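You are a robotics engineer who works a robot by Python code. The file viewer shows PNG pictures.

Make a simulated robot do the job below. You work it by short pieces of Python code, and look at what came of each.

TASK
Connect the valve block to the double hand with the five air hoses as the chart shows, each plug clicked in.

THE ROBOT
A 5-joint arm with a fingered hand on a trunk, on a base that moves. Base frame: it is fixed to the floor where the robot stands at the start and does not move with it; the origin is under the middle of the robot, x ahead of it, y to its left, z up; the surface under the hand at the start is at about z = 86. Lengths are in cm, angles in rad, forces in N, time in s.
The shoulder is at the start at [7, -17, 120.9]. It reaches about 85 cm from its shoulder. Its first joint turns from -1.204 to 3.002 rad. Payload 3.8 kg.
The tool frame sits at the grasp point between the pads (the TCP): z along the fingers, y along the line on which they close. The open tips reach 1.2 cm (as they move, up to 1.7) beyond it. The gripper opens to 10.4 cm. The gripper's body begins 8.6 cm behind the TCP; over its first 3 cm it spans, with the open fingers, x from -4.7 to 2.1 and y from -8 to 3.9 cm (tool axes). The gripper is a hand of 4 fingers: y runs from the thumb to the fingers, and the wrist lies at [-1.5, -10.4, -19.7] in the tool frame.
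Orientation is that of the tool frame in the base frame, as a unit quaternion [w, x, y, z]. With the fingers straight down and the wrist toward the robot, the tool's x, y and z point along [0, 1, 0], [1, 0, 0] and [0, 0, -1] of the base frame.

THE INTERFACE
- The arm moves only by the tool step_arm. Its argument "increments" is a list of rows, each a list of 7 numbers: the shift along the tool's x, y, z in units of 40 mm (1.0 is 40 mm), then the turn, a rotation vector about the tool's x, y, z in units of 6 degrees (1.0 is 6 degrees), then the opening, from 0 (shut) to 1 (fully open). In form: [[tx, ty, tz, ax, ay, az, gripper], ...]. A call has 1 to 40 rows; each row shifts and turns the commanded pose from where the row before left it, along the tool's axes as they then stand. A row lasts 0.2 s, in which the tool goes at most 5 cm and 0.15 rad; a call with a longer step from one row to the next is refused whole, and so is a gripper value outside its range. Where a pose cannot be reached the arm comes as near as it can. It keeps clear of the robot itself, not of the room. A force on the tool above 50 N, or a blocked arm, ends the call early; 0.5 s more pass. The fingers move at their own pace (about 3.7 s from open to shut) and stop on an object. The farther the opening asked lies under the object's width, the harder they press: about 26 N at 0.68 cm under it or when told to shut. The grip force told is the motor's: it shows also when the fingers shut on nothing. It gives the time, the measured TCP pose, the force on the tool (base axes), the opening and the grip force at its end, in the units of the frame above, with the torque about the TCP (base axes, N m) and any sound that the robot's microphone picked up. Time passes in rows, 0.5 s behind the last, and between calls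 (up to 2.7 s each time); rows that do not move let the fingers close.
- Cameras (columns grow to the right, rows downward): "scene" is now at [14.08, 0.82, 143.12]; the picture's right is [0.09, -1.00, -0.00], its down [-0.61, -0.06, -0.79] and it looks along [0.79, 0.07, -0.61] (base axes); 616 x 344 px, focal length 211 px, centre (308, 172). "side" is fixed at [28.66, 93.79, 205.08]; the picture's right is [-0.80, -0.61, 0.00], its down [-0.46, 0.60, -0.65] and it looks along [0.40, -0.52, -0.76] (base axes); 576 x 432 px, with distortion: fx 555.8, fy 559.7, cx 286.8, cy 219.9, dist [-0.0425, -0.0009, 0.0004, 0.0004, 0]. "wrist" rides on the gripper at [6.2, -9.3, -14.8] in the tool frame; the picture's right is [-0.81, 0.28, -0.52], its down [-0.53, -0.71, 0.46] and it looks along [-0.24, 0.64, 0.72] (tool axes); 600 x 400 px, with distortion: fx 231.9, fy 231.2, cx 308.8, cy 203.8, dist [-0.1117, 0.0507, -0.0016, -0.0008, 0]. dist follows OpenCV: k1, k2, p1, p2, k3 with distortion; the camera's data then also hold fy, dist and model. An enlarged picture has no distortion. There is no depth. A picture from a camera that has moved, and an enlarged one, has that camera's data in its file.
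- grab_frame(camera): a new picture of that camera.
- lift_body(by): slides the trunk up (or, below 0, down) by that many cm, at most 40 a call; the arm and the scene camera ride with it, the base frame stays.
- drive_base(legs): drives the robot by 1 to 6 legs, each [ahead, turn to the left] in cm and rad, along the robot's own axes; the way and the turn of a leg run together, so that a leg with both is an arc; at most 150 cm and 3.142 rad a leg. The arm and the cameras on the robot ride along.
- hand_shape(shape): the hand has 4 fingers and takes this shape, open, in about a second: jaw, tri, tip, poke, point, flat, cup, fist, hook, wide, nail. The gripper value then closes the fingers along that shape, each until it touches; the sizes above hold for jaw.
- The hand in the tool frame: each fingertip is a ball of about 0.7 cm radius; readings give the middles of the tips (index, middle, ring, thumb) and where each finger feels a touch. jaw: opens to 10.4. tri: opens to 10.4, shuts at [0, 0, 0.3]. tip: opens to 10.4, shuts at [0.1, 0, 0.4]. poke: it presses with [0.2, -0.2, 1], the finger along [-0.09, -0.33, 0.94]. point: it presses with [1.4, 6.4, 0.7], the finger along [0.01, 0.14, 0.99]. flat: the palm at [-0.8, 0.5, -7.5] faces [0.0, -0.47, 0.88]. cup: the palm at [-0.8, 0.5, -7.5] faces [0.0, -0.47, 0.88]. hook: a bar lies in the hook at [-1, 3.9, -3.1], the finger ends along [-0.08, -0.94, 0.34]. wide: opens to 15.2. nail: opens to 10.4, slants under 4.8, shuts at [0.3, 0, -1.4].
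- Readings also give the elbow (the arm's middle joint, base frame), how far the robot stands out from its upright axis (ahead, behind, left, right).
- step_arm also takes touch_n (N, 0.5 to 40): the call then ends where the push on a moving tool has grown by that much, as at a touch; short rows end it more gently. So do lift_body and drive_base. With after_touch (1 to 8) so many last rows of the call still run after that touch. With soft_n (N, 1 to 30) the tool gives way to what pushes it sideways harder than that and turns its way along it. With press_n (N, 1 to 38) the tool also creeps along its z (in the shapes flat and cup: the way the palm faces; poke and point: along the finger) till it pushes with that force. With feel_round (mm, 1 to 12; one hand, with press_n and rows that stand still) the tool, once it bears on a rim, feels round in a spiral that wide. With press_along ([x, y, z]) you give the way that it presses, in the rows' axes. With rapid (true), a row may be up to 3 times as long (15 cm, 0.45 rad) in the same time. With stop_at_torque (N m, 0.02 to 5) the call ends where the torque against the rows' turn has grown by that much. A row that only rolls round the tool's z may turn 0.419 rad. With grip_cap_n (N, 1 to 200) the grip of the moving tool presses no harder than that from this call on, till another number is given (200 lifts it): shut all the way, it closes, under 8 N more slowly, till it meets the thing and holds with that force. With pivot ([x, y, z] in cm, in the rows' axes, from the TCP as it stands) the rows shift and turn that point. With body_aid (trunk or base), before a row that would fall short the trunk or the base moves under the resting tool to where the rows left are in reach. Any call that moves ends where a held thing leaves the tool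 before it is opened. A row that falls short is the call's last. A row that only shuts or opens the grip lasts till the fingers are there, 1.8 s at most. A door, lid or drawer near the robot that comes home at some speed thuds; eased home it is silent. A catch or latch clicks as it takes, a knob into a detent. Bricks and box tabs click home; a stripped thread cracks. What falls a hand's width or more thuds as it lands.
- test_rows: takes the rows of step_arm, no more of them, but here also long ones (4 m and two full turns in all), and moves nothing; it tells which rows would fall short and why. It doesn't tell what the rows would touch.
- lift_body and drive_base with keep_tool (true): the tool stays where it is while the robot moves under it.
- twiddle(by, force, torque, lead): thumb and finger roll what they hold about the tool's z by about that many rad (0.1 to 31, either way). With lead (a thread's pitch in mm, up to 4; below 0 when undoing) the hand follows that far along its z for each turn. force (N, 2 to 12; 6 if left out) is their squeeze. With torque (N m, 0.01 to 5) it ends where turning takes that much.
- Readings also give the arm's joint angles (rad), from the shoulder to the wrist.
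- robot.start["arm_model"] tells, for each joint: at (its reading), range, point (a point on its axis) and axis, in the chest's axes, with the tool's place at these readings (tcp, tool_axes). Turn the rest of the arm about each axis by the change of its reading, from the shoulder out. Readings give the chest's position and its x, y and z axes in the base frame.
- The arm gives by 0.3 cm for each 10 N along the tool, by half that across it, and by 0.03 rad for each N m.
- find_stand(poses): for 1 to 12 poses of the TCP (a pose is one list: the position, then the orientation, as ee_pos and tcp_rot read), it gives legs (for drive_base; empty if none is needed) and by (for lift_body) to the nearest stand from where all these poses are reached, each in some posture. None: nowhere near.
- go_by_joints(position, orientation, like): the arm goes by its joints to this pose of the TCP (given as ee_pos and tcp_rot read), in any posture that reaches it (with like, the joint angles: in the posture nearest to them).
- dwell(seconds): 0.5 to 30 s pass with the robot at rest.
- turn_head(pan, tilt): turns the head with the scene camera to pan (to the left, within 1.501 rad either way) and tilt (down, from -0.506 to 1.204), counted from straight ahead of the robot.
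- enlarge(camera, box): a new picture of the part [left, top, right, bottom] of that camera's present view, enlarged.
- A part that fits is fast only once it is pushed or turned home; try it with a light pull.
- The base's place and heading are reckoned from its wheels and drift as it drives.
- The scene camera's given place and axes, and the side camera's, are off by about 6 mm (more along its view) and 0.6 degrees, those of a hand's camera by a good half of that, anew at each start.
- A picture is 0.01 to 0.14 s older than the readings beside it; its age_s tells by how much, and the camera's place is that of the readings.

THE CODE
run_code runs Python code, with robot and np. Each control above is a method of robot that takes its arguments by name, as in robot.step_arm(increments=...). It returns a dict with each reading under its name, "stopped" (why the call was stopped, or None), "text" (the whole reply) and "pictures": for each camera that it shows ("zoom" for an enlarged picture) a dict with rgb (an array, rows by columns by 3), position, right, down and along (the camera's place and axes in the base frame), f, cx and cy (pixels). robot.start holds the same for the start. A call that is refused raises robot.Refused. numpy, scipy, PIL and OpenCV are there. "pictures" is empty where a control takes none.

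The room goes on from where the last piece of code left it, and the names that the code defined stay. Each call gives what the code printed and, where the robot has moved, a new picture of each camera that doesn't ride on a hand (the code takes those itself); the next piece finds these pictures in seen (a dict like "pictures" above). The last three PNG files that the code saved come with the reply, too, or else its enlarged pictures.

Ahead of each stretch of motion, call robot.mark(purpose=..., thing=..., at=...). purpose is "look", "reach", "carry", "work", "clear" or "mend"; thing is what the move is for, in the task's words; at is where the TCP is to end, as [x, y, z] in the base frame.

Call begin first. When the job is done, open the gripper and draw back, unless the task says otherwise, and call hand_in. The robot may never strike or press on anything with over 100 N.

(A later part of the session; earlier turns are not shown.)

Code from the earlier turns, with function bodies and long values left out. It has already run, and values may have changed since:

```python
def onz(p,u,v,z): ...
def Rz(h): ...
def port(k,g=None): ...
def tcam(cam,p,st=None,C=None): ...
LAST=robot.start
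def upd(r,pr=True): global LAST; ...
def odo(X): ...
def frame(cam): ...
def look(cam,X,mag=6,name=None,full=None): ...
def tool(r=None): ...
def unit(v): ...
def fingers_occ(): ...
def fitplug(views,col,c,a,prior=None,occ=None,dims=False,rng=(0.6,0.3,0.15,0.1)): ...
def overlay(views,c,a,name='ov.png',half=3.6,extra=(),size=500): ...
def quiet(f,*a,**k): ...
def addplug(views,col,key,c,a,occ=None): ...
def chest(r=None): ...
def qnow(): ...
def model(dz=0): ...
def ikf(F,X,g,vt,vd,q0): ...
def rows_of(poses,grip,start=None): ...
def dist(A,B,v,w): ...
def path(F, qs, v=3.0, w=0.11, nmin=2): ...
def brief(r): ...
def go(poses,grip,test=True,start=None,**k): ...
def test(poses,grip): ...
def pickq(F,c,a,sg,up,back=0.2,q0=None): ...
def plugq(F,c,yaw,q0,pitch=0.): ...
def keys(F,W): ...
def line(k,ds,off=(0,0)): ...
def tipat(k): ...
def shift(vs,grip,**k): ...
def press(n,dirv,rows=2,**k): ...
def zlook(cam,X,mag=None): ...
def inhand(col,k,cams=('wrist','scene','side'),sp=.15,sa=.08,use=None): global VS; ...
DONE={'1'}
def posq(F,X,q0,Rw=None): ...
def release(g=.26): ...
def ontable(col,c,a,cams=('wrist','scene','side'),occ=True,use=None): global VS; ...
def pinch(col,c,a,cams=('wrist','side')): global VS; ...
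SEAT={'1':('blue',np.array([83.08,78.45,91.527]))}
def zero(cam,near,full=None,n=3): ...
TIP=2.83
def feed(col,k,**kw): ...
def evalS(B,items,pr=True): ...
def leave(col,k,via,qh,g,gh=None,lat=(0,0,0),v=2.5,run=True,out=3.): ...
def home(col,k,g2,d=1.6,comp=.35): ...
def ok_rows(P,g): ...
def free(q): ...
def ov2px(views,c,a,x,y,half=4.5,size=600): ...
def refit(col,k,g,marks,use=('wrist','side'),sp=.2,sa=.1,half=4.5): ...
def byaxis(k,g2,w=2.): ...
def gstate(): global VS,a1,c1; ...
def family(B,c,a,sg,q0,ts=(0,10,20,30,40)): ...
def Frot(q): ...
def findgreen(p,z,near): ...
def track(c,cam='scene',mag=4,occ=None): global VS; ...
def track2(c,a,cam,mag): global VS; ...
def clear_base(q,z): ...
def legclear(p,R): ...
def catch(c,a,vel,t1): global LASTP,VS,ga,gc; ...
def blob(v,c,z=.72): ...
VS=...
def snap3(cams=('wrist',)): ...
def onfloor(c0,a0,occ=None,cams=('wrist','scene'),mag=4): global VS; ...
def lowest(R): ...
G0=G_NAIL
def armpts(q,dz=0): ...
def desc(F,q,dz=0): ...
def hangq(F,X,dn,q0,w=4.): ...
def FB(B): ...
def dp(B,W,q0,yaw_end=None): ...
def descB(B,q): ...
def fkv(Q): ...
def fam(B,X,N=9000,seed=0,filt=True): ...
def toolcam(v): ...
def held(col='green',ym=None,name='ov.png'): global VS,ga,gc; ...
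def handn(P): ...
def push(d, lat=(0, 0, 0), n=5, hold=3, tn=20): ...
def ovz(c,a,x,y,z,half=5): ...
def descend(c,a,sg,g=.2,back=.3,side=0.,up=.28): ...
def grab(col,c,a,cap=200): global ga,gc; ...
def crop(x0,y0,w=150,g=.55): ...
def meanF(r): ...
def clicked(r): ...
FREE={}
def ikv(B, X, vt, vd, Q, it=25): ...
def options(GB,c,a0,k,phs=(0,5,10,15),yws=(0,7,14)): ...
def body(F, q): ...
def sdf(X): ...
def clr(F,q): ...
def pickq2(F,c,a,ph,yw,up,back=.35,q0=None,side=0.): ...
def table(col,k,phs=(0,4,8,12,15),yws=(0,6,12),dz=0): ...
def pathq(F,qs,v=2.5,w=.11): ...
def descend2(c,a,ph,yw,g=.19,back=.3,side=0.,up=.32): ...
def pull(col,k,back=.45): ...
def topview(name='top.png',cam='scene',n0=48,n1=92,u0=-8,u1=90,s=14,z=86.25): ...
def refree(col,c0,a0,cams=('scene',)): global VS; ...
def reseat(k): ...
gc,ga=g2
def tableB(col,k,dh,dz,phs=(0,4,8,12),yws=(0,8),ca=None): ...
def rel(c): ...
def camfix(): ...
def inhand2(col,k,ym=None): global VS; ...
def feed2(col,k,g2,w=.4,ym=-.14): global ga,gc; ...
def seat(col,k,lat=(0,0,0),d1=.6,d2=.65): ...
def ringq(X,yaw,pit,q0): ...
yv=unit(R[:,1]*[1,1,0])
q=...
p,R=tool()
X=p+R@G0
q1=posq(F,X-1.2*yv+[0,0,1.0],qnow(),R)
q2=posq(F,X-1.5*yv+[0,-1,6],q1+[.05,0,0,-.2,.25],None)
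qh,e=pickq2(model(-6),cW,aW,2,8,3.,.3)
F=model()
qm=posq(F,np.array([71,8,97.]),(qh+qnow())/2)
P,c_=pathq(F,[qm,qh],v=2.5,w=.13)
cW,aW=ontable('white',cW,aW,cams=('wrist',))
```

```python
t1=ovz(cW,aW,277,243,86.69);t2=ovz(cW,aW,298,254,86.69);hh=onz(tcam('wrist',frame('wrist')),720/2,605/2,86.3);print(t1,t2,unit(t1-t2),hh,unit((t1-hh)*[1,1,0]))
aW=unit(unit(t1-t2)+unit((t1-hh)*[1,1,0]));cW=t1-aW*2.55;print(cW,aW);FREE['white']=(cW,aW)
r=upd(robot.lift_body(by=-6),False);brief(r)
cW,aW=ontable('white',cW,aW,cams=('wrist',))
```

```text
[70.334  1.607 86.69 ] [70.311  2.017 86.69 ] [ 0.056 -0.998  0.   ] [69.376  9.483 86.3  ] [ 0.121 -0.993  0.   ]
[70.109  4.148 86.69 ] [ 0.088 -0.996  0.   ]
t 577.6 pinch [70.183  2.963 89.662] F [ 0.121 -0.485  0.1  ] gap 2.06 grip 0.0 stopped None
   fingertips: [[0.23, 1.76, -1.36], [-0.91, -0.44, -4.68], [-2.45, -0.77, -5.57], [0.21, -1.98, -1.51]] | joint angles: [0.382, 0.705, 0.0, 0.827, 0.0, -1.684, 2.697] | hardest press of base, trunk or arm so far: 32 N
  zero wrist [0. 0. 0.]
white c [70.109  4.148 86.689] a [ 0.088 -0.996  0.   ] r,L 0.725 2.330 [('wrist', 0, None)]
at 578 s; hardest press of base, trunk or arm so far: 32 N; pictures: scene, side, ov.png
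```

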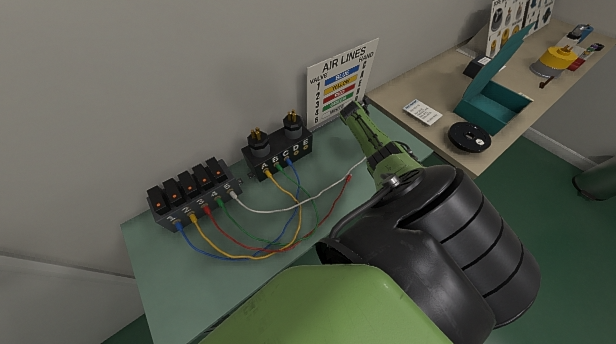

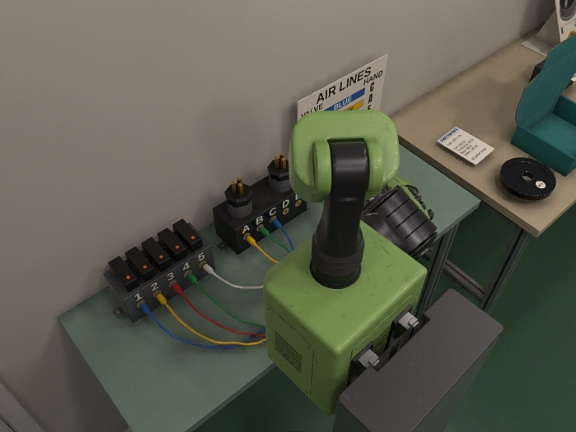

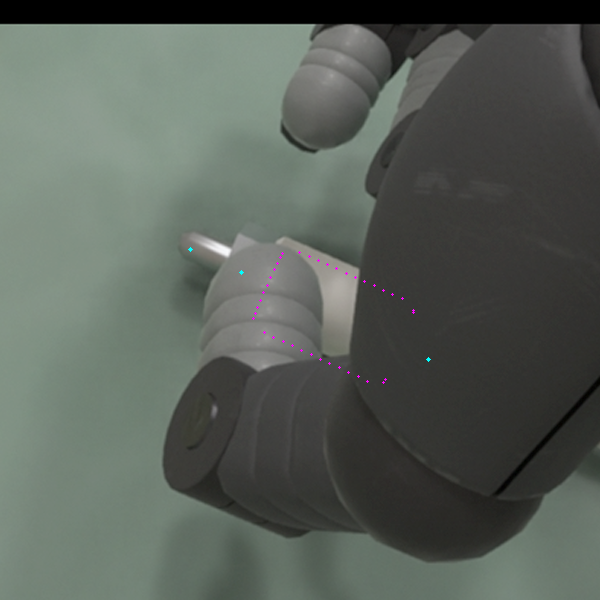

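```python
t1=ovz(cW,aW,193,246,86.69);e1=ovz(cW,aW,285,237,86.69);e2=ovz(cW,aW,360,269,86.69);aW=unit(unit(e1-e2)+aW);cW=rel(t1-aW*2.55)*.7+.3*cW;FREE['white']=(cW,aW);print(cW,aW)
table('white','D',phs=(0,2,4),yws=(0,4,8))
PH,YW=2,6;F=model();qh,e=pickq2(F,cW,aW,PH,YW,1.9,.35);assert e<.05
r=go(path(F,[qh],v=1.5),.19);cW2,aW2=ontable('white',cW,aW,cams=('wrist',));cW2=rel(cW2);print(cW2-cW)
```

```text
rel [ 0.06  -0.233  0.068]
[70.079  3.922 86.69 ] [ 0.101 -0.995  0.   ]
0 8 [ 0.52  0.67  0.57 -1.61  2.54] lean 15 (11.1, 0) e3 0.00 | ins [ 0.15  0.37  1.7  -1.65  1.73] 0.00 roll 17 (1.3, 11)
2 0 [ 0.62  0.67  0.41 -1.56  2.65] lean 16 (10.7, 0) e3 0.00 | ins [ 0.14  0.37  1.71 -1.64  1.74] 0.00 roll 17 (1.3, 10)
2 4 [ 0.47  0.67  0.65 -1.62  2.69] lean 21 (10.6, 0) e3 0.00 | ins [ 0.1   0.38  1.75 -1.57  1.81] 0.00 roll 17 (1.4, 10)
2 8 [ 0.39  0.67  0.76 -1.62  2.68] lean 22 (10.1, 0) e3 0.00 | ins [ 0.08  0.38  1.76 -1.55  1.83] 0.00 roll 18 (1.4, 10)
4 0 [ 0.46  0.66  0.66 -1.62  2.79] lean 24 (10.3, 0) e3 0.00 | ins [ 0.06  0.39  1.77 -1.52  1.86] 0.00 roll 18 (1.4, 10)
4 4 [ 0.39  0.67  0.76 -1.62  2.78] lean 25 (9.9, 0) e3 0.00 | ins [ 0.05  0.39  1.77 -1.5   1.88] 0.00 roll 18 (1.4, 10)
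4 8 [ 0.33  0.67  0.85 -1.62  2.76] lean 26 (9.8, 0) e3 0.00 | ins [ 0.05  0.39  1.78 -1.48  1.89] 0.00 roll 18 (1.4, 10)
t 578.7 pinch [70.127  4.248 88.452] F [-0.146  0.17   0.2  ] gap 1.95 grip 0.1 stopped None
   fingertips: [[0.14, 1.76, -1.36], [-0.91, -0.44, -4.68], [-2.45, -0.77, -5.57], [0.31, -1.78, -1.46]] | joint angles: [0.365, 0.682, 0.0, 0.841, 0.0, -1.688, 2.728] | joints allow a turn about the tool's z of: [0.0, 0.0] | hardest press of base, trunk or arm so far: 32 N
   rows 4 err [ 0.087 -0.027 -0.136] [-0.003 -0.003  0.002]
  zero wrist [0. 0. 0.]
white c [70.024  3.857 86.696] a [ 0.106 -0.994  0.001] r,L 0.725 2.330 [('wrist', 21, 0.004)]
rel [ 0.119 -0.062  0.02 ]
[ 0.064 -0.127  0.   ]
at 579 s; hardest press of base, trunk or arm so far: 32 N; pictures: scene, side, ov.png
```

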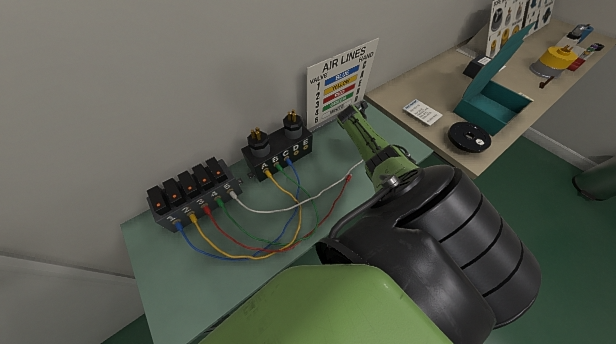

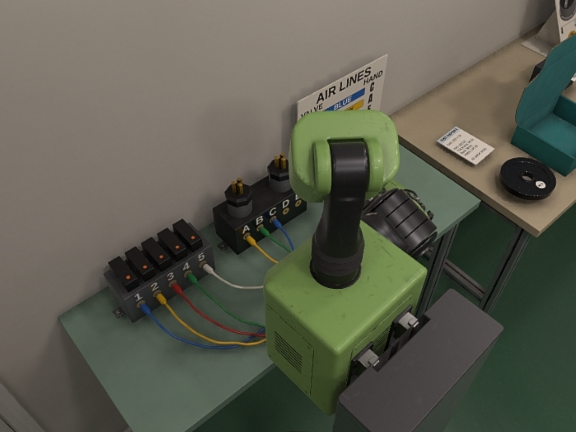

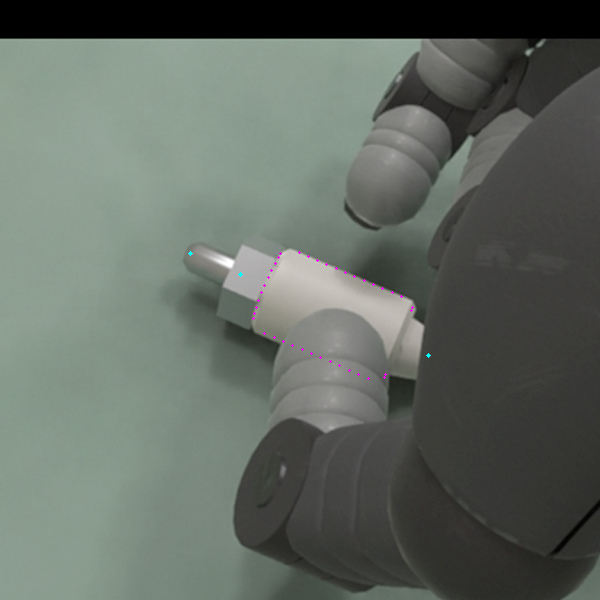

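```python
cW,aW=cW2,aW2;PH,YW=1.5,5
d_=descend2(cW,aW,PH,YW,g=.19,back=.38,side=.03,up=.3)
if d_[2]>-.55: grab('white',cW,Rz(np.radians(YW))@aW)
```

```text
ik [ 0.464  0.67   0.651 -1.62   2.659] 9.143592767842717e-06 (10.6, 0)
every row is in reach
t 580.0 pinch [69.98   4.21  87.041] F [-0.364 -0.194 -0.2  ] gap 1.95 grip 0.0 stopped None
   fingertips: [[0.14, 1.76, -1.36], [-0.91, -0.44, -4.68], [-2.45, -0.77, -5.57], [0.31, -1.78, -1.46]] | joint angles: [0.461, 0.67, 0.0, 0.656, 0.0, -1.623, 2.663] | joints allow a turn about the tool's z of: [0.0, 0.0] | hardest press of base, trunk or arm so far: 32 N
   rows 5 err [-0.096  0.038  0.052] [-0.003  0.002 -0.002]
plug from pinch 0.4289974645651307 -0.07235173125424528 -0.350837716431073
t 581.5 pinch [69.974  4.219 87.041] F [-0.679 -0.17   0.2  ] gap 0.79 grip 26.1 stopped None
   mean force: [-0.17, 0.01, 0.3] | fingertips: [[0.37, 1.1, -1.34], [-0.94, -0.36, -5.53], [-2.51, -0.59, -6.28], [0.24, -1.25, -1.58]] | touch: [[0.4, 0.57, -1.02], -, -, [0.44, -0.83, -1.11]] | joint angles: [0.461, 0.67, 0.0, 0.656, 0.0, -1.623, 2.663] | joints allow a turn about the tool's z of: [0.0, 0.0] | hardest press of base, trunk or arm so far: 32 N
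held [ 0.796 -0.045 -1.786] [0.943 0.    0.333] lean 19 ahead 0.35 out -0.47
at 581 s; hardest press of base, trunk or arm so far: 32 N; pictures: scene, side, ov.png
```

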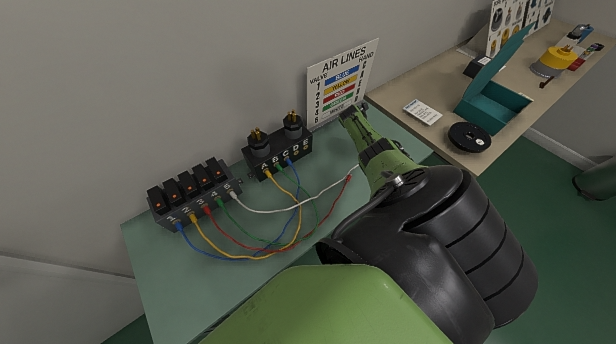

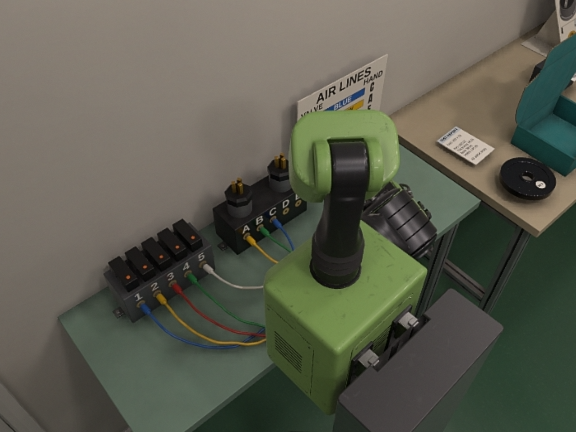

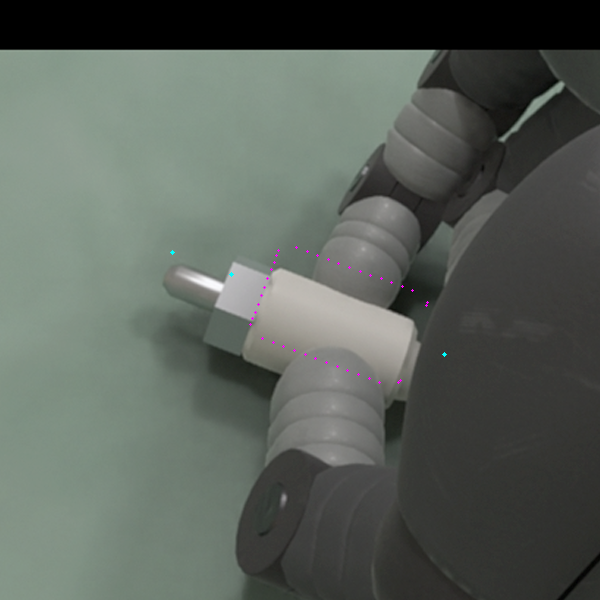

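```python
def held(col='green',ym=None,name='ov.png'):
    global VS,gc,ga
    p,R=tool();VS=[look('wrist',p+R@(gc+ga*.5),3.5)];p,R=toolcam(VS[0]);c0=p+R@gc;a0=R@ga;ft=np.array(LAST['fingertips']);ym=(ft[0,1]+ft[3,1])/2+.03 if ym is None else ym
    c1,a1=quiet(fitplug,VS,col,c0,a0,lambda c,a:[(R[:,1]@(c-p)-ym)/.03,(R[:,1]@a)/.04],fingers_occ(),rng=(.22,.15,.1) if col=='white' else(.6,.3,.15,.1));gc,ga=R.T@(c1-p),R.T@a1
    m=(ft[0]+ft[3])/2;w=np.cross(ga,[0,1,0])*np.sign(ga[0])
    print('held',gc,ga,'lean %.0f'%np.degrees(np.arcsin(ga[2])),'ahead %.2f out %.2f'%((gc-m)@ga,(gc-m)@w));overlay(VS,c1,a1,name,half=4.5,size=600)
gc=np.array([.5,-.1,-1.05]);held('white',-.1,name='ov1.png');assert -1.25<gc[2]<-.8
robot.mark(purpose='carry',thing='white air hose plug to hand port D',at=odo(port('D')-[4.3,0,0]))
F=model();p,R=tool();c=p+R@gc
Ks=[posq(F,p+R@G0+[0,0,2.2],qnow())]+keys(F,[((76,8.5,95),-58),((80,19,99),-28),((80,29,95.5),-8),(port('D')-[TIP+1.3,0,0],0)])
P,c_=pathq(F,Ks,v=1.7,w=.09);assert c_>1.5 and ok_rows(P,0.)
r=go(P,0.);g2=inhand2('white','D',-.12);topview()
```

```text
held [ 0.59  -0.108 -1.207] [ 0.953 -0.013  0.304] lean 18 ahead 0.35 out 0.15
[ 0.348  0.69   1.195 -1.89   2.396] roll 1
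[ 0.211  0.632  1.691 -1.934  2.094] roll 6
[ 0.08   0.487  1.876 -1.798  1.906] roll 12
[ 0.057  0.393  1.809 -1.646  1.797] roll 16
rows 27 min clearance (3.7, 10) lowest 87.8
every row is in reach
t 587.4 pinch [80.55  33.005 91.648] F [-0.752 -0.291  0.3  ] gap 0.78 grip 26.3 stopped None
   fingertips: [[0.25, 1.0, -1.42], [-0.94, -0.17, -5.89], [-2.5, -0.51, -6.58], [0.33, -1.35, -1.58]] | touch: [[0.37, 0.67, -1.06], -, -, [0.31, -0.74, -1.33]] | joint angles: [0.061, 0.391, 0.0, 1.805, 0.0, -1.644, 1.801] | joints allow a turn about the tool's z of: [0.0, -0.349] | hardest press of base, trunk or arm so far: 32 N
   rows 27 err [0.129 0.076 0.035] [ 0.001 -0.001 -0.005]
held [ 0.523 -0.124 -1.247] [0.963 0.007 0.271] lean 16 ahead 0.29 out 0.18
camfix [ 0.043  0.067 -0.066] +- [0.027 0.037 0.074] [('B', [-0.0, 0.03, 0.01]), ('C', [-0.0, 0.06, -0.0]), ('E', [0.06, 0.09, -0.04])]
tool by cam - reading [-0.189  0.033 -0.084] 
 c [80.733 33.13  91.491] a [ 0.999 -0.033  0.027] tip-port [-1.439  0.023  0.047]
at 587 s; hardest press of base, trunk or arm so far: 32 N; pictures: scene, side, ov1.png, ov.png, top.png
```

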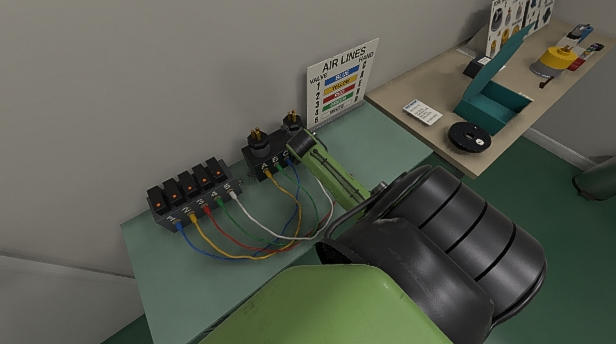

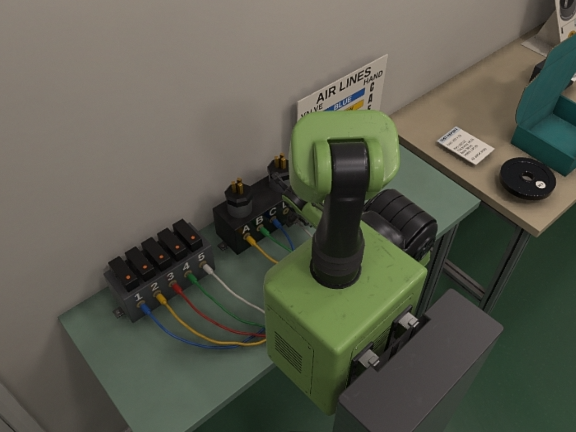

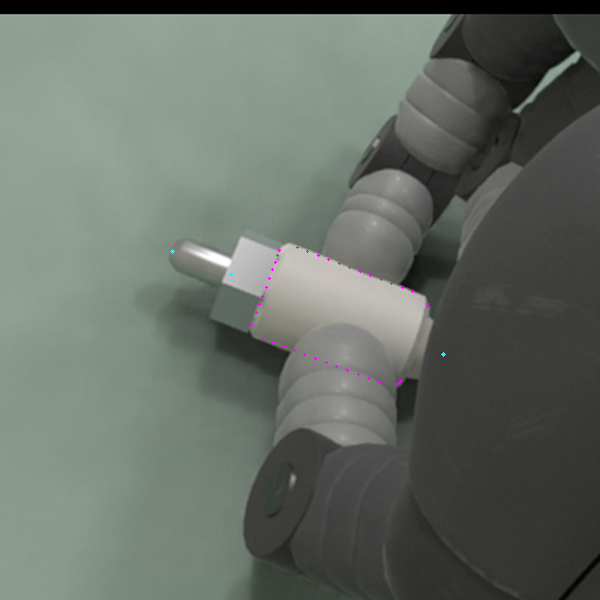

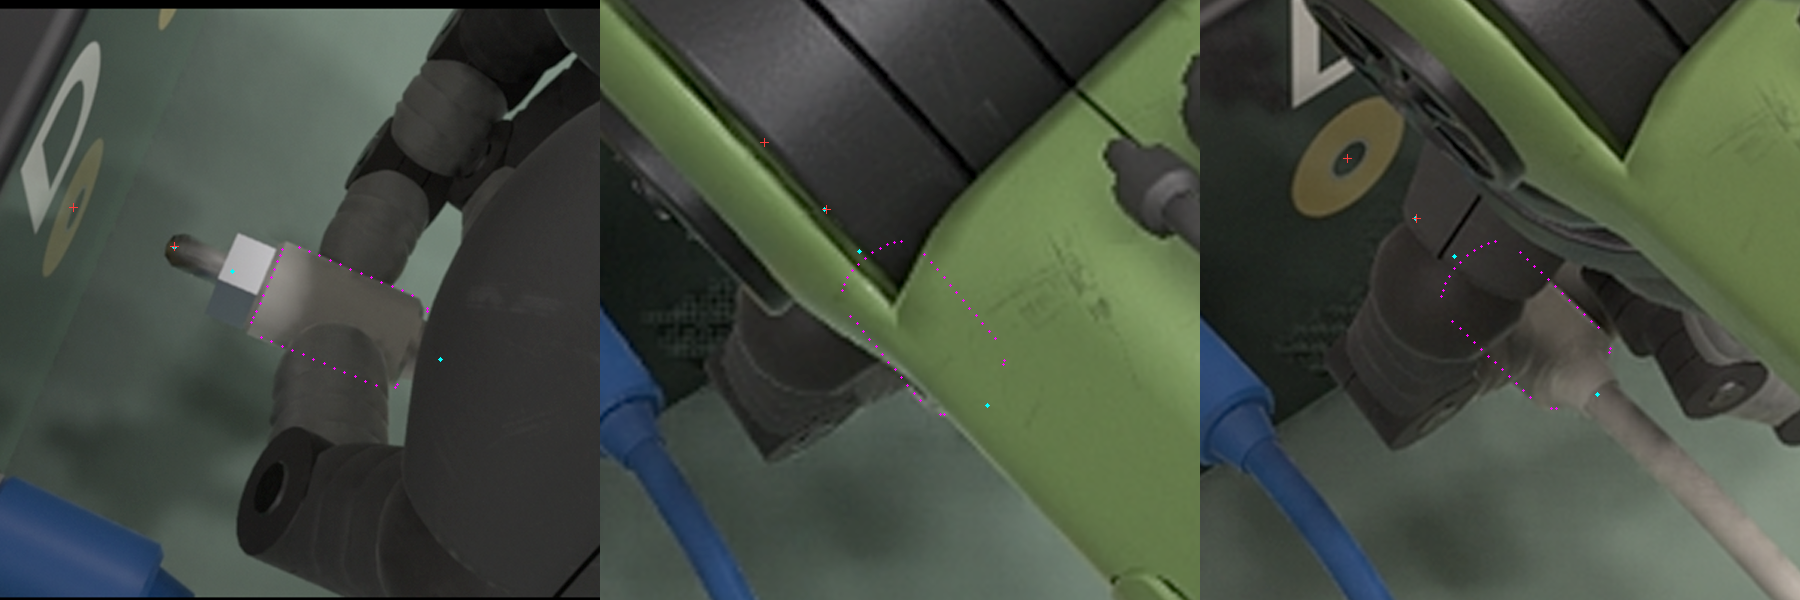

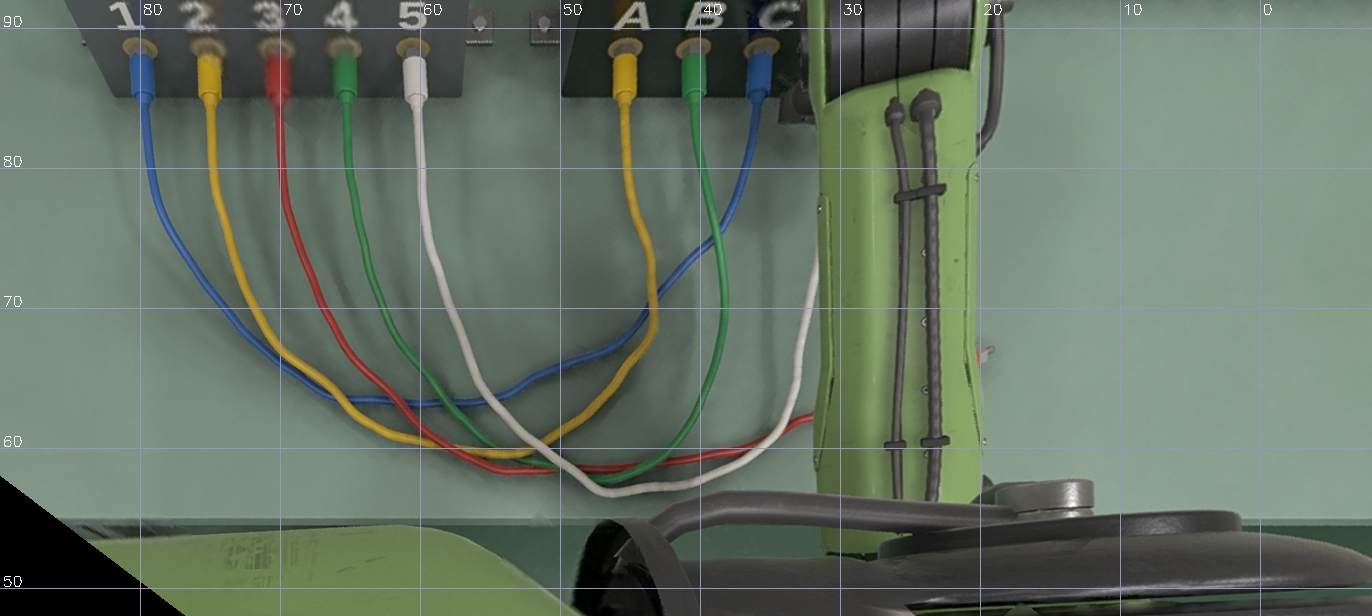

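```python
g2=(g2[0]+[0,-.04,.02],g2[1])
g2=feed2('white','D',g2,w=.6,ym=-.12)
```

```text
(0.8, 10)
t 590.0 pinch [82.233 32.947 91.681] F [-1.116  0.752  0.6  ] gap 0.79 grip 25.4 stopped stopped in row 10: the force on the tool changed by as much as was asked; the commanded pose now lies on the row's line, as far along as the tool got
   fingertips: [[0.25, 1.0, -1.42], [-0.94, -0.17, -5.89], [-2.5, -0.51, -6.58], [0.17, -1.28, -1.57]] | touch: [[0.13, 0.6, -1.11], -, -, [0.27, -0.84, -1.26]] | joint angles: [0.12, 0.38, 0.0, 1.737, 0.0, -1.635, 1.749] | joints allow a turn about the tool's z of: [0.0, -0.175] | hardest press of base, trunk or arm so far: 32 N | stopped in row 10: the force on the tool changed by as much as was asked; the commanded pose now lies on the row's line, as far along as the tool got
   rows 11 err [-0.604  0.067  0.022] [-0.005 -0.001  0.007]
tip by arm [0.246 0.094 0.026]
held [ 0.466 -0.124 -1.239] [ 0.961 -0.007  0.277] lean 16 ahead 0.32 out 0.18
camfix [0.014 0.033 0.009] +- [0.048 0.05  0.139] [('B', [0.01, 0.04, 0.01]), ('C', [0.02, 0.03, -0.0])]
tool by cam - reading [-0.136 -0.068 -0.081] 
 c [82.409 32.987 91.5  ] a [1.    0.007 0.012] tip-port [ 0.238 -0.005  0.015]
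at 590 s; hardest press of base, trunk or arm so far: 32 N; pictures: scene, side, ov.png
```

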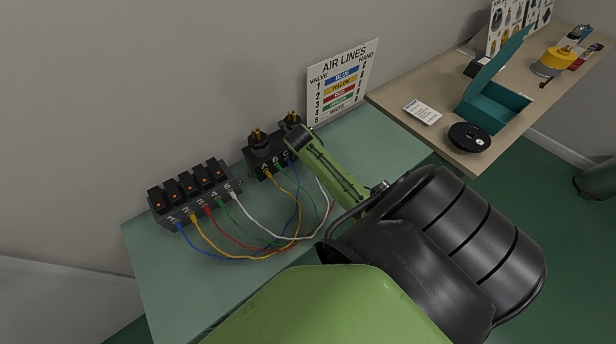

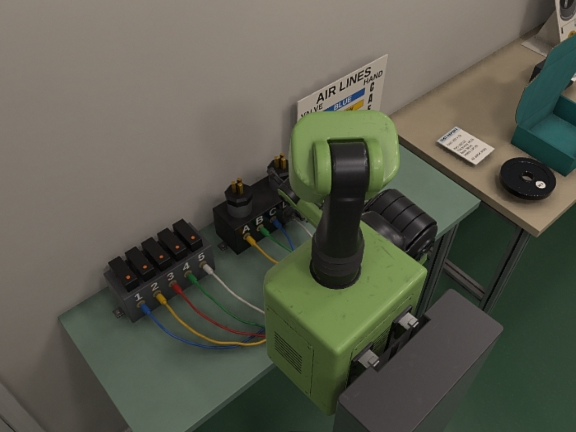

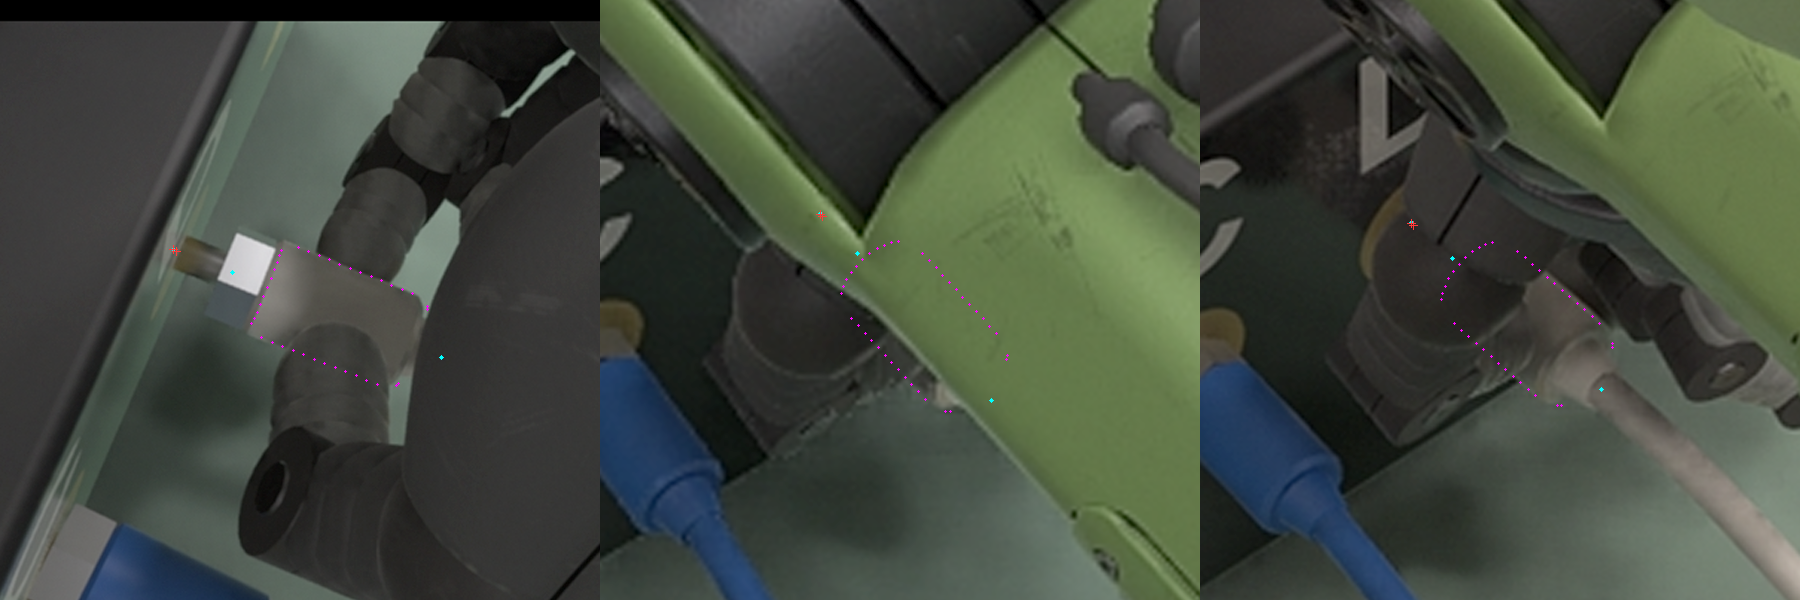

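```python
ok=seat('white','D',(0,0,0.0),d1=.65,d2=.7)
g2=inhand2('white','D',-.12)
for dh,dz in ((0,0),(0,3),(-.06,0),(-.06,3)): print(dh,dz);tableB('red','E',dh,dz,phs=(0,4,7,10),yws=(-6,0,6))
```

```text
t 591.5 pinch [82.49  32.596 91.541] F [-8.925 -0.581 -0.7  ] gap 0.78 grip 26.0 stopped None
   mean force: [-8.64, 2.18, -0.47] | fingertips: [[0.4, 0.91, -1.42], [-0.94, -0.17, -5.89], [-2.5, -0.51, -6.58], [0.14, -1.32, -1.68]] | touch: [[0.23, 0.6, -1.14], -, -, [0.3, -0.79, -1.35]] | joint angles: [0.136, 0.377, 0.0, 1.717, 0.0, -1.637, 1.745] | joints allow a turn about the tool's z of: [0.0, -0.175] | hardest press of base, trunk or arm so far: 32 N
   rows 7 err [-0.398 -0.355 -0.141] [-0.002  0.005 -0.003]
   meanF table [-8.911  0.02  -0.47 ] tool [-8.68   0.114 -2.067]
t 593.1 pinch [83.046 32.922 91.659] F [-13.655   1.432   1.5  ] gap 0.79 grip 26.0 stopped None
   mean force: [-11.52, 3.73, 1.4] | fingertips: [[0.4, 0.91, -1.42], [-0.94, -0.17, -5.89], [-2.5, -0.51, -6.58], [0.28, -1.29, -1.68]] | touch: [[0.21, 0.6, -1.1], -, -, [0.31, -0.81, -1.31]] | joint angles: [0.154, 0.372, 0.0, 1.693, 0.0, -1.632, 1.74] | joints allow a turn about the tool's z of: [0.0, -0.175] | heard: snap | hardest press of base, trunk or arm so far: 32 N
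   rows 7 err [-0.145  0.328  0.126] [ 0.002  0.001 -0.001]
   meanF table [-12.081   0.826   1.4  ] tool [-11.288  -1.183  -4.446]
t 594.0 pinch [82.828 32.881 91.679] F [ 4.075 -0.219 -0.5  ] gap 0.78 grip 26.0 stopped None
   mean force: [-2.46, 0.25, -0.04] | fingertips: [[0.4, 0.91, -1.42], [-0.94, -0.17, -5.89], [-2.5, -0.51, -6.58], [0.43, -1.31, -1.52]] | touch: [[0.51, 0.57, -1.19], -, -, [0.39, -0.76, -1.32]] | joint angles: [0.136, 0.375, 0.0, 1.719, 0.0, -1.637, 1.747] | out of reach, approached as far as the arm can: row 3 (row 3: the arm can't take that pose from this posture; short by 0.0 cm and 0.0 rad) | joints allow a turn about the tool's z of: [0.0, 0.0] | hardest press of base, trunk or arm so far: 32 N
   pull [-2.447 -0.354 -0.04 ]
held [ 0.57  -0.124 -1.214] [0.968 0.001 0.25 ] lean 15 ahead 0.21 out 0.21
camfix [ 0.122 -0.053 -0.017] +- [0.049 0.05  0.139] [('B', [0.14, -0.06, -0.03]), ('C', [0.13, -0.06, -0.01])]
tool by cam - reading [-0.167  0.052 -0.09 ] 
 c [83.082 33.041 91.495] a [ 1.    -0.009  0.032] tip-port [0.911 0.002 0.067]
0 0
  4 6 [-0.06  0.51  1.65 -1.98  2.7 ] lean 17 e3 0.61 | ins [ 0.12  0.46  1.68 -1.57  1.75] 0.00 roll 12 (1.3, 10)
  7 -6 [-0.03  0.49  1.61 -2.01  2.94] lean 23 e3 1.14 | ins [ 0.06  0.47  1.72 -1.48  1.84] 0.00 roll 13 (1.4, 10)
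  7 0 [-0.07  0.5   1.66 -1.97  2.85] lean 22 e3 0.55 | ins [ 0.07  0.47  1.71 -1.5   1.82] 0.00 roll 12 (1.4, 10)
  7 6 [-0.1   0.52  1.69 -1.93  2.77] lean 20 e3 0.00 | ins [ 0.09  0.47  1.7  -1.52  1.8 ] 0.00 roll 12 (1.4, 10)
  10 -6 [-0.07  0.5   1.65 -1.96  2.99] lean 25 e3 0.62 | ins [ 0.04  0.48  1.73 -1.44  1.88] 0.00 roll 13 (1.4, 10)
  10 0 [-0.1   0.51  1.69 -1.93  2.91] lean 24 e3 0.00 | ins [ 0.05  0.48  1.72 -1.46  1.86] 0.00 roll 13 (1.4, 10)
  10 6 [-0.14  0.52  1.73 -1.88  2.83] lean 23 e3 0.00 | ins [ 0.06  0.47  1.72 -1.47  1.85] 0.00 roll 13 (1.4, 10)
0 3
  0 -6 [ 0.07  0.46  1.38 -2.    2.8 ] lean 15 e3 1.27 | ins [ 0.13  0.43  1.57 -1.51  1.72] 0.00 roll 13 (1.3, 10)
  0 0 [ 0.05  0.46  1.42 -1.98  2.69] lean 12 e3 0.85 | ins [ 0.16  0.43  1.55 -1.54  1.69] 0.00 roll 13 (1.3, 11)
  0 6 [ 0.03  0.47  1.45 -1.97  2.59] lean 10 e3 0.46 | ins [ 0.19  0.42  1.52 -1.58  1.65] 0.00 roll 13 (1.2, 11)
  4 -6 [ 0.02  0.46  1.46 -1.95  2.87] lean 19 e3 0.46 | ins [ 0.1   0.44  1.6  -1.45  1.78] 0.00 roll 13 (1.3, 10)
  4 0 [-0.01  0.47  1.5  -1.93  2.77] lean 17 e3 0.00 | ins [ 0.12  0.44  1.58 -1.48  1.75] 0.00 roll 13 (1.3, 10)
  4 6 [-0.04  0.48  1.53 -1.9   2.68] lean 15 e3 0.00 | ins [ 0.14  0.43  1.57 -1.51  1.72] 0.00 roll 13 (1.3, 11)
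  7 -6 [-0.02  0.46  1.5  -1.92  2.92] lean 21 e3 0.00 | ins [ 0.07  0.45  1.61 -1.41  1.82] 0.00 roll 14 (1.4, 10)
  7 0 [-0.05  0.48  1.54 -1.88  2.83] lean 19 e3 0.00 | ins [ 0.09  0.44  1.6  -1.44  1.79] 0.00 roll 14 (1.4, 10)
  7 6 [-0.08  0.49  1.58 -1.85  2.74] lean 18 e3 0.00 | ins [ 0.1   0.44  1.59 -1.46  1.77] 0.00 roll 13 (1.3, 10)
  10 -6 [-0.05  0.47  1.55 -1.88  2.98] lean 23 e3 0.00 | ins [ 0.05  0.45  1.63 -1.38  1.85] 0.00 roll 14 (1.4, 10)
  10 0 [-0.09  0.48  1.59 -1.84  2.89] lean 22 e3 0.00 | ins [ 0.06  0.45  1.62 -1.4   1.83] 0.00 roll 14 (1.4, 10)
  10 6 [-0.12  0.49  1.62 -1.8   2.8 ] lean 21 e3 0.00 | ins [ 0.07  0.45  1.61 -1.41  1.81] 0.00 roll 14 (1.4, 10)
-0.06 0
  7 0 [ 0.02  0.46  1.61 -2.    2.72] lean 16 e3 0.93 | ins [ 0.19  0.39  1.63 -1.58  1.66] 0.00 roll 15 (1.3, 10)
  7 6 [-0.01  0.47  1.64 -1.97  2.63] lean 15 e3 0.43 | ins [ 0.2   0.39  1.62 -1.6   1.64] 0.00 roll 15 (1.3, 11)
  10 -6 [ 0.01  0.45  1.62 -1.98  2.87] lean 20 e3 0.82 | ins [ 0.15  0.4   1.66 -1.52  1.72] 0.00 roll 15 (1.4, 10)
  10 0 [-0.02  0.47  1.66 -1.95  2.78] lean 19 e3 0.29 | ins [ 0.16  0.4   1.66 -1.54  1.71] 0.00 roll 15 (1.3, 10)
  10 6 [-0.06  0.48  1.69 -1.92  2.69] lean 18 e3 0.00 | ins [ 0.17  0.4   1.65 -1.55  1.69] 0.00 roll 15 (1.3, 10)
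-0.06 3
  0 6 [ 0.13  0.43  1.36 -2.    2.45] lean 2 e3 0.99 | ins [ 0.32  0.35  1.39 -1.66  1.48] 0.00 roll 17 (-0.4, 4)
  4 -6 [ 0.1   0.42  1.41 -1.97  2.75] lean 13 e3 0.79 | ins [ 0.21  0.37  1.51 -1.53  1.63] 0.00 roll 16 (1.3, 11)
  4 0 [ 0.08  0.43  1.44 -1.96  2.65] lean 11 e3 0.42 | ins [ 0.24  0.37  1.49 -1.56  1.59] 0.00 roll 16 (1.0, 4)
  4 6 [ 0.06  0.44  1.47 -1.94  2.54] lean 9 e3 0.09 | ins [ 0.26  0.36  1.46 -1.59  1.56] 0.00 roll 16 (0.6, 4)
  7 -6 [ 0.06  0.43  1.46 -1.94  2.81] lean 16 e3 0.16 | ins [ 0.18  0.37  1.54 -1.49  1.67] 0.00 roll 16 (1.3, 10)
  7 0 [ 0.03  0.44  1.5  -1.91  2.71] lean 14 e3 0.00 | ins [ 0.2   0.37  1.52 -1.51  1.64] 0.00 roll 16 (1.3, 11)
  7 6 [ 0.01  0.45  1.53 -1.89  2.61] lean 12 e3 0.00 | ins [ 0.22  0.37  1.51 -1.54  1.62] 0.00 roll 16 (1.3, 11)
  10 -6 [ 0.02  0.43  1.51 -1.89  2.86] lean 18 e3 0.00 | ins [ 0.16  0.38  1.56 -1.45  1.7 ] 0.00 roll 16 (1.3, 10)
  10 0 [-0.01  0.44  1.55 -1.87  2.76] lean 17 e3 0.00 | ins [ 0.17  0.38  1.55 -1.47  1.68] 0.00 roll 16 (1.3, 10)
  10 6 [-0.04  0.45  1.58 -1.83  2.67] lean 16 e3 0.00 | ins [ 0.18  0.37  1.54 -1.49  1.67] 0.00 roll 16 (1.3, 10)
at 594 s; hardest press of base, trunk or arm so far: 32 N; pictures: scene, side, ov.png
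```

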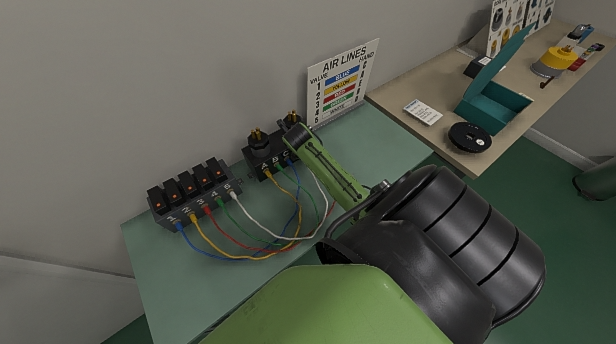

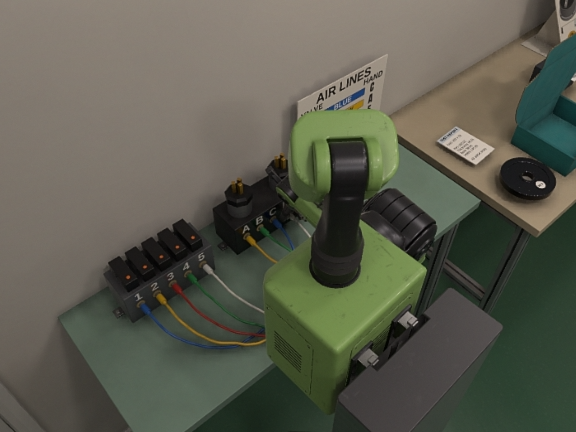

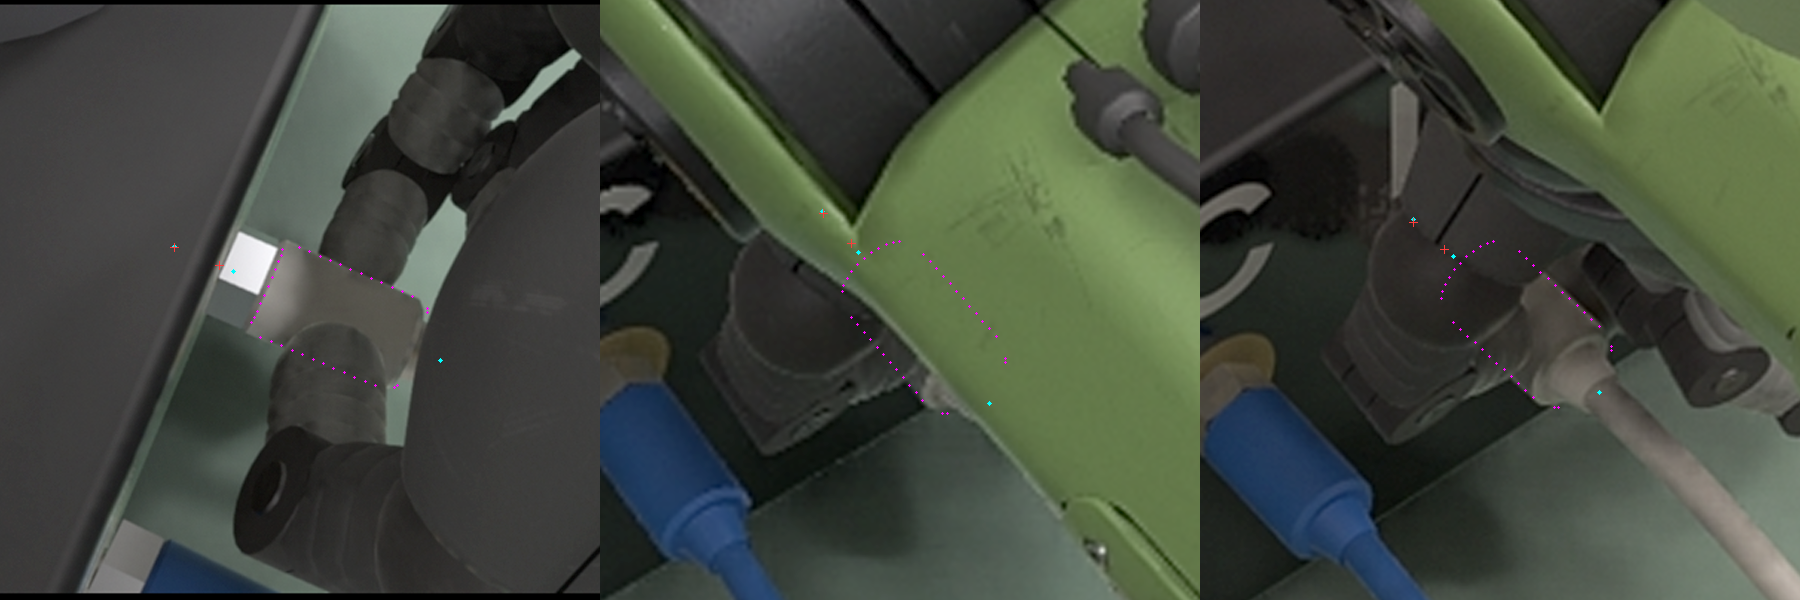

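```python
DONE.add('D');SEAT['D']=('white',np.array([83.13,port('D')[1],91.5]))
cR,aR=FREE['red'];cR=cR+[-.1,-.2,0];PH,YW=6,5
F=model();qh,e=pickq2(F,cR,aR,7.5,YW,2.6,.35);print(qh,e)
F,Kq=leave('white','D',(74,27,96.5),qh,.19,out=2.6)
P,c_=pathq(F,Kq+[qh],v=2.6,w=.12);assert c_>.8 and ok_rows(P,.19)
robot.mark(purpose='reach',thing='red air hose, free plug',at=odo(cR))
r=go(P,.19);reseat('D')
cR,aR=ontable('red',cR,aR,cams=('wrist',));cR=rel(cR)
```

```text
[-0.115  0.536  1.774 -1.991  2.812] 1.9927782752623984e-06
t 595.5 pinch [82.528 32.92  91.539] F [ 0.048 -0.606 -0.1  ] gap 2.08 grip 0.1 stopped None
   mean force: [0.76, -0.57, 0.02] | fingertips: [[0.25, 1.79, -1.43], [-0.88, -0.47, -4.81], [-2.54, -0.64, -5.63], [0.18, -1.84, -1.56]] | joint angles: [0.134, 0.375, 0.0, 1.721, 0.0, -1.639, 1.747] | joints allow a turn about the tool's z of: [0.0, 0.0] | hardest press of base, trunk or arm so far: 32 N
rows 13 min clearance (1.7, 10) lowest 89.2
every row is in reach
t 598.7 pinch [65.997 21.796 88.989] F [ 0.994 -0.679  0.3  ] gap 2.08 grip 0.0 stopped None
   fingertips: [[0.25, 1.79, -1.43], [-0.86, -0.4, -4.69], [-2.51, -0.75, -5.47], [0.18, -1.84, -1.56]] | joint angles: [-0.112, 0.538, 0.0, 1.761, 0.0, -1.983, 2.812] | joints allow a turn about the tool's z of: [0.0, 0.0] | hardest press of base, trunk or arm so far: 32 N
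   rows 13 err [ 0.076 -0.248 -0.184] [0.    0.003 0.002]
white c [83.133 33.05  91.491] a [ 1.    -0.027  0.005] r,L 0.728 2.330 [('scene', 39, 0.028), ('side', 39, 0.018)]
seated D tip-port [ 0.962 -0.039 -0.013]
  zero wrist [0. 0. 0.]
red c [65.777 21.951 86.689] a [ 0.36  -0.933  0.   ] r,L 0.725 2.330 [('wrist', 17, 0.002)]
rel [ 0.079 -0.271  0.017]
at 599 s; hardest press of base, trunk or arm so far: 32 N; pictures: scene, side, ov.png
```

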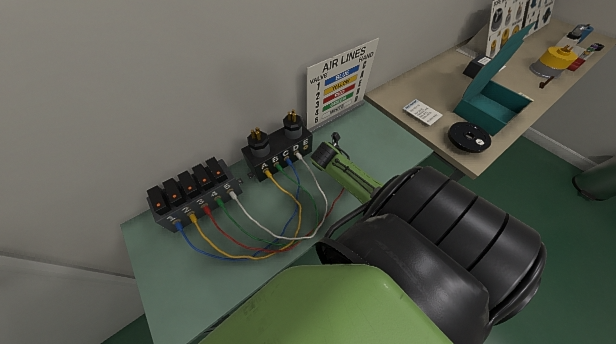

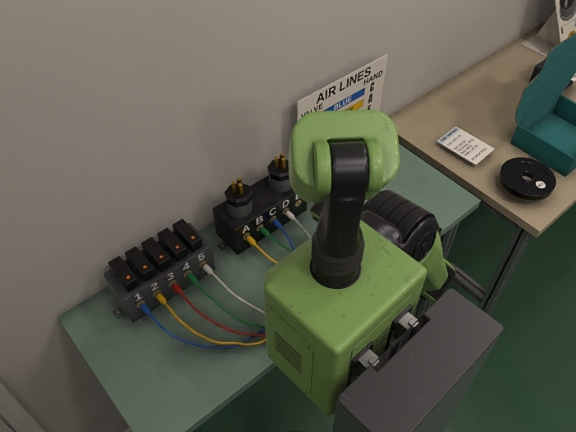

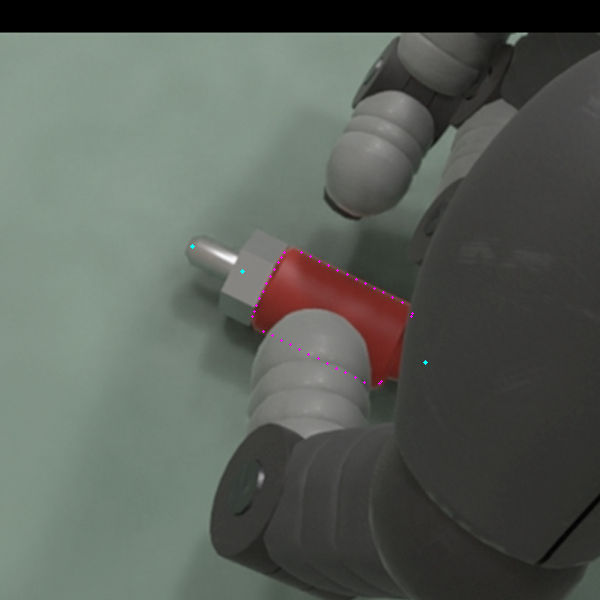

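```python
PH,YW=5,7
d_=descend2(cR,aR,PH,YW,g=.19,back=.38,side=.03,up=.28)
if d_[2]>-.55: grab('red',cR,Rz(np.radians(YW))@aR)
```

```text
ik [-0.074  0.508  1.662 -1.98   2.765] 3.783855400224144e-07 (10.4, 4)
every row is in reach
t 600.2 pinch [65.682 22.073 87.095] F [0.703 0.073 0.3  ] gap 2.08 grip 0.0 stopped None
   fingertips: [[0.25, 1.79, -1.43], [-0.86, -0.4, -4.69], [-2.51, -0.75, -5.47], [0.18, -1.84, -1.56]] | joint angles: [-0.079, 0.508, 0.0, 1.672, 0.0, -1.983, 2.759] | joints allow a turn about the tool's z of: [0.0, 0.0] | hardest press of base, trunk or arm so far: 32 N
   rows 6 err [-0.006  0.055  0.126] [ 0.    -0.002  0.005]
plug from pinch 0.4296735576018622 0.0701437159204705 -0.40506800269150744
t 601.7 pinch [65.69  22.085 87.085] F [-0.8   -0.097  0.2  ] gap 0.88 grip 11.1 stopped None
   mean force: [0.06, 0.13, 0.22] | fingertips: [[0.35, 1.06, -1.33], [-0.78, -0.41, -5.48], [-2.54, -0.61, -6.21], [0.19, -1.33, -1.49]] | touch: [[0.14, 0.6, -1.05], -, -, [0.15, -0.81, -1.22]] | joint angles: [-0.079, 0.508, 0.0, 1.672, 0.0, -1.983, 2.761] | joints allow a turn about the tool's z of: [0.0, 0.0] | hardest press of base, trunk or arm so far: 32 N
held [ 0.595 -0.101 -1.095] [0.953 0.017 0.304] lean 18 ahead 0.41 out 0.20
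at 602 s; hardest press of base, trunk or arm so far: 32 N; pictures: scene, side, ov.png
```

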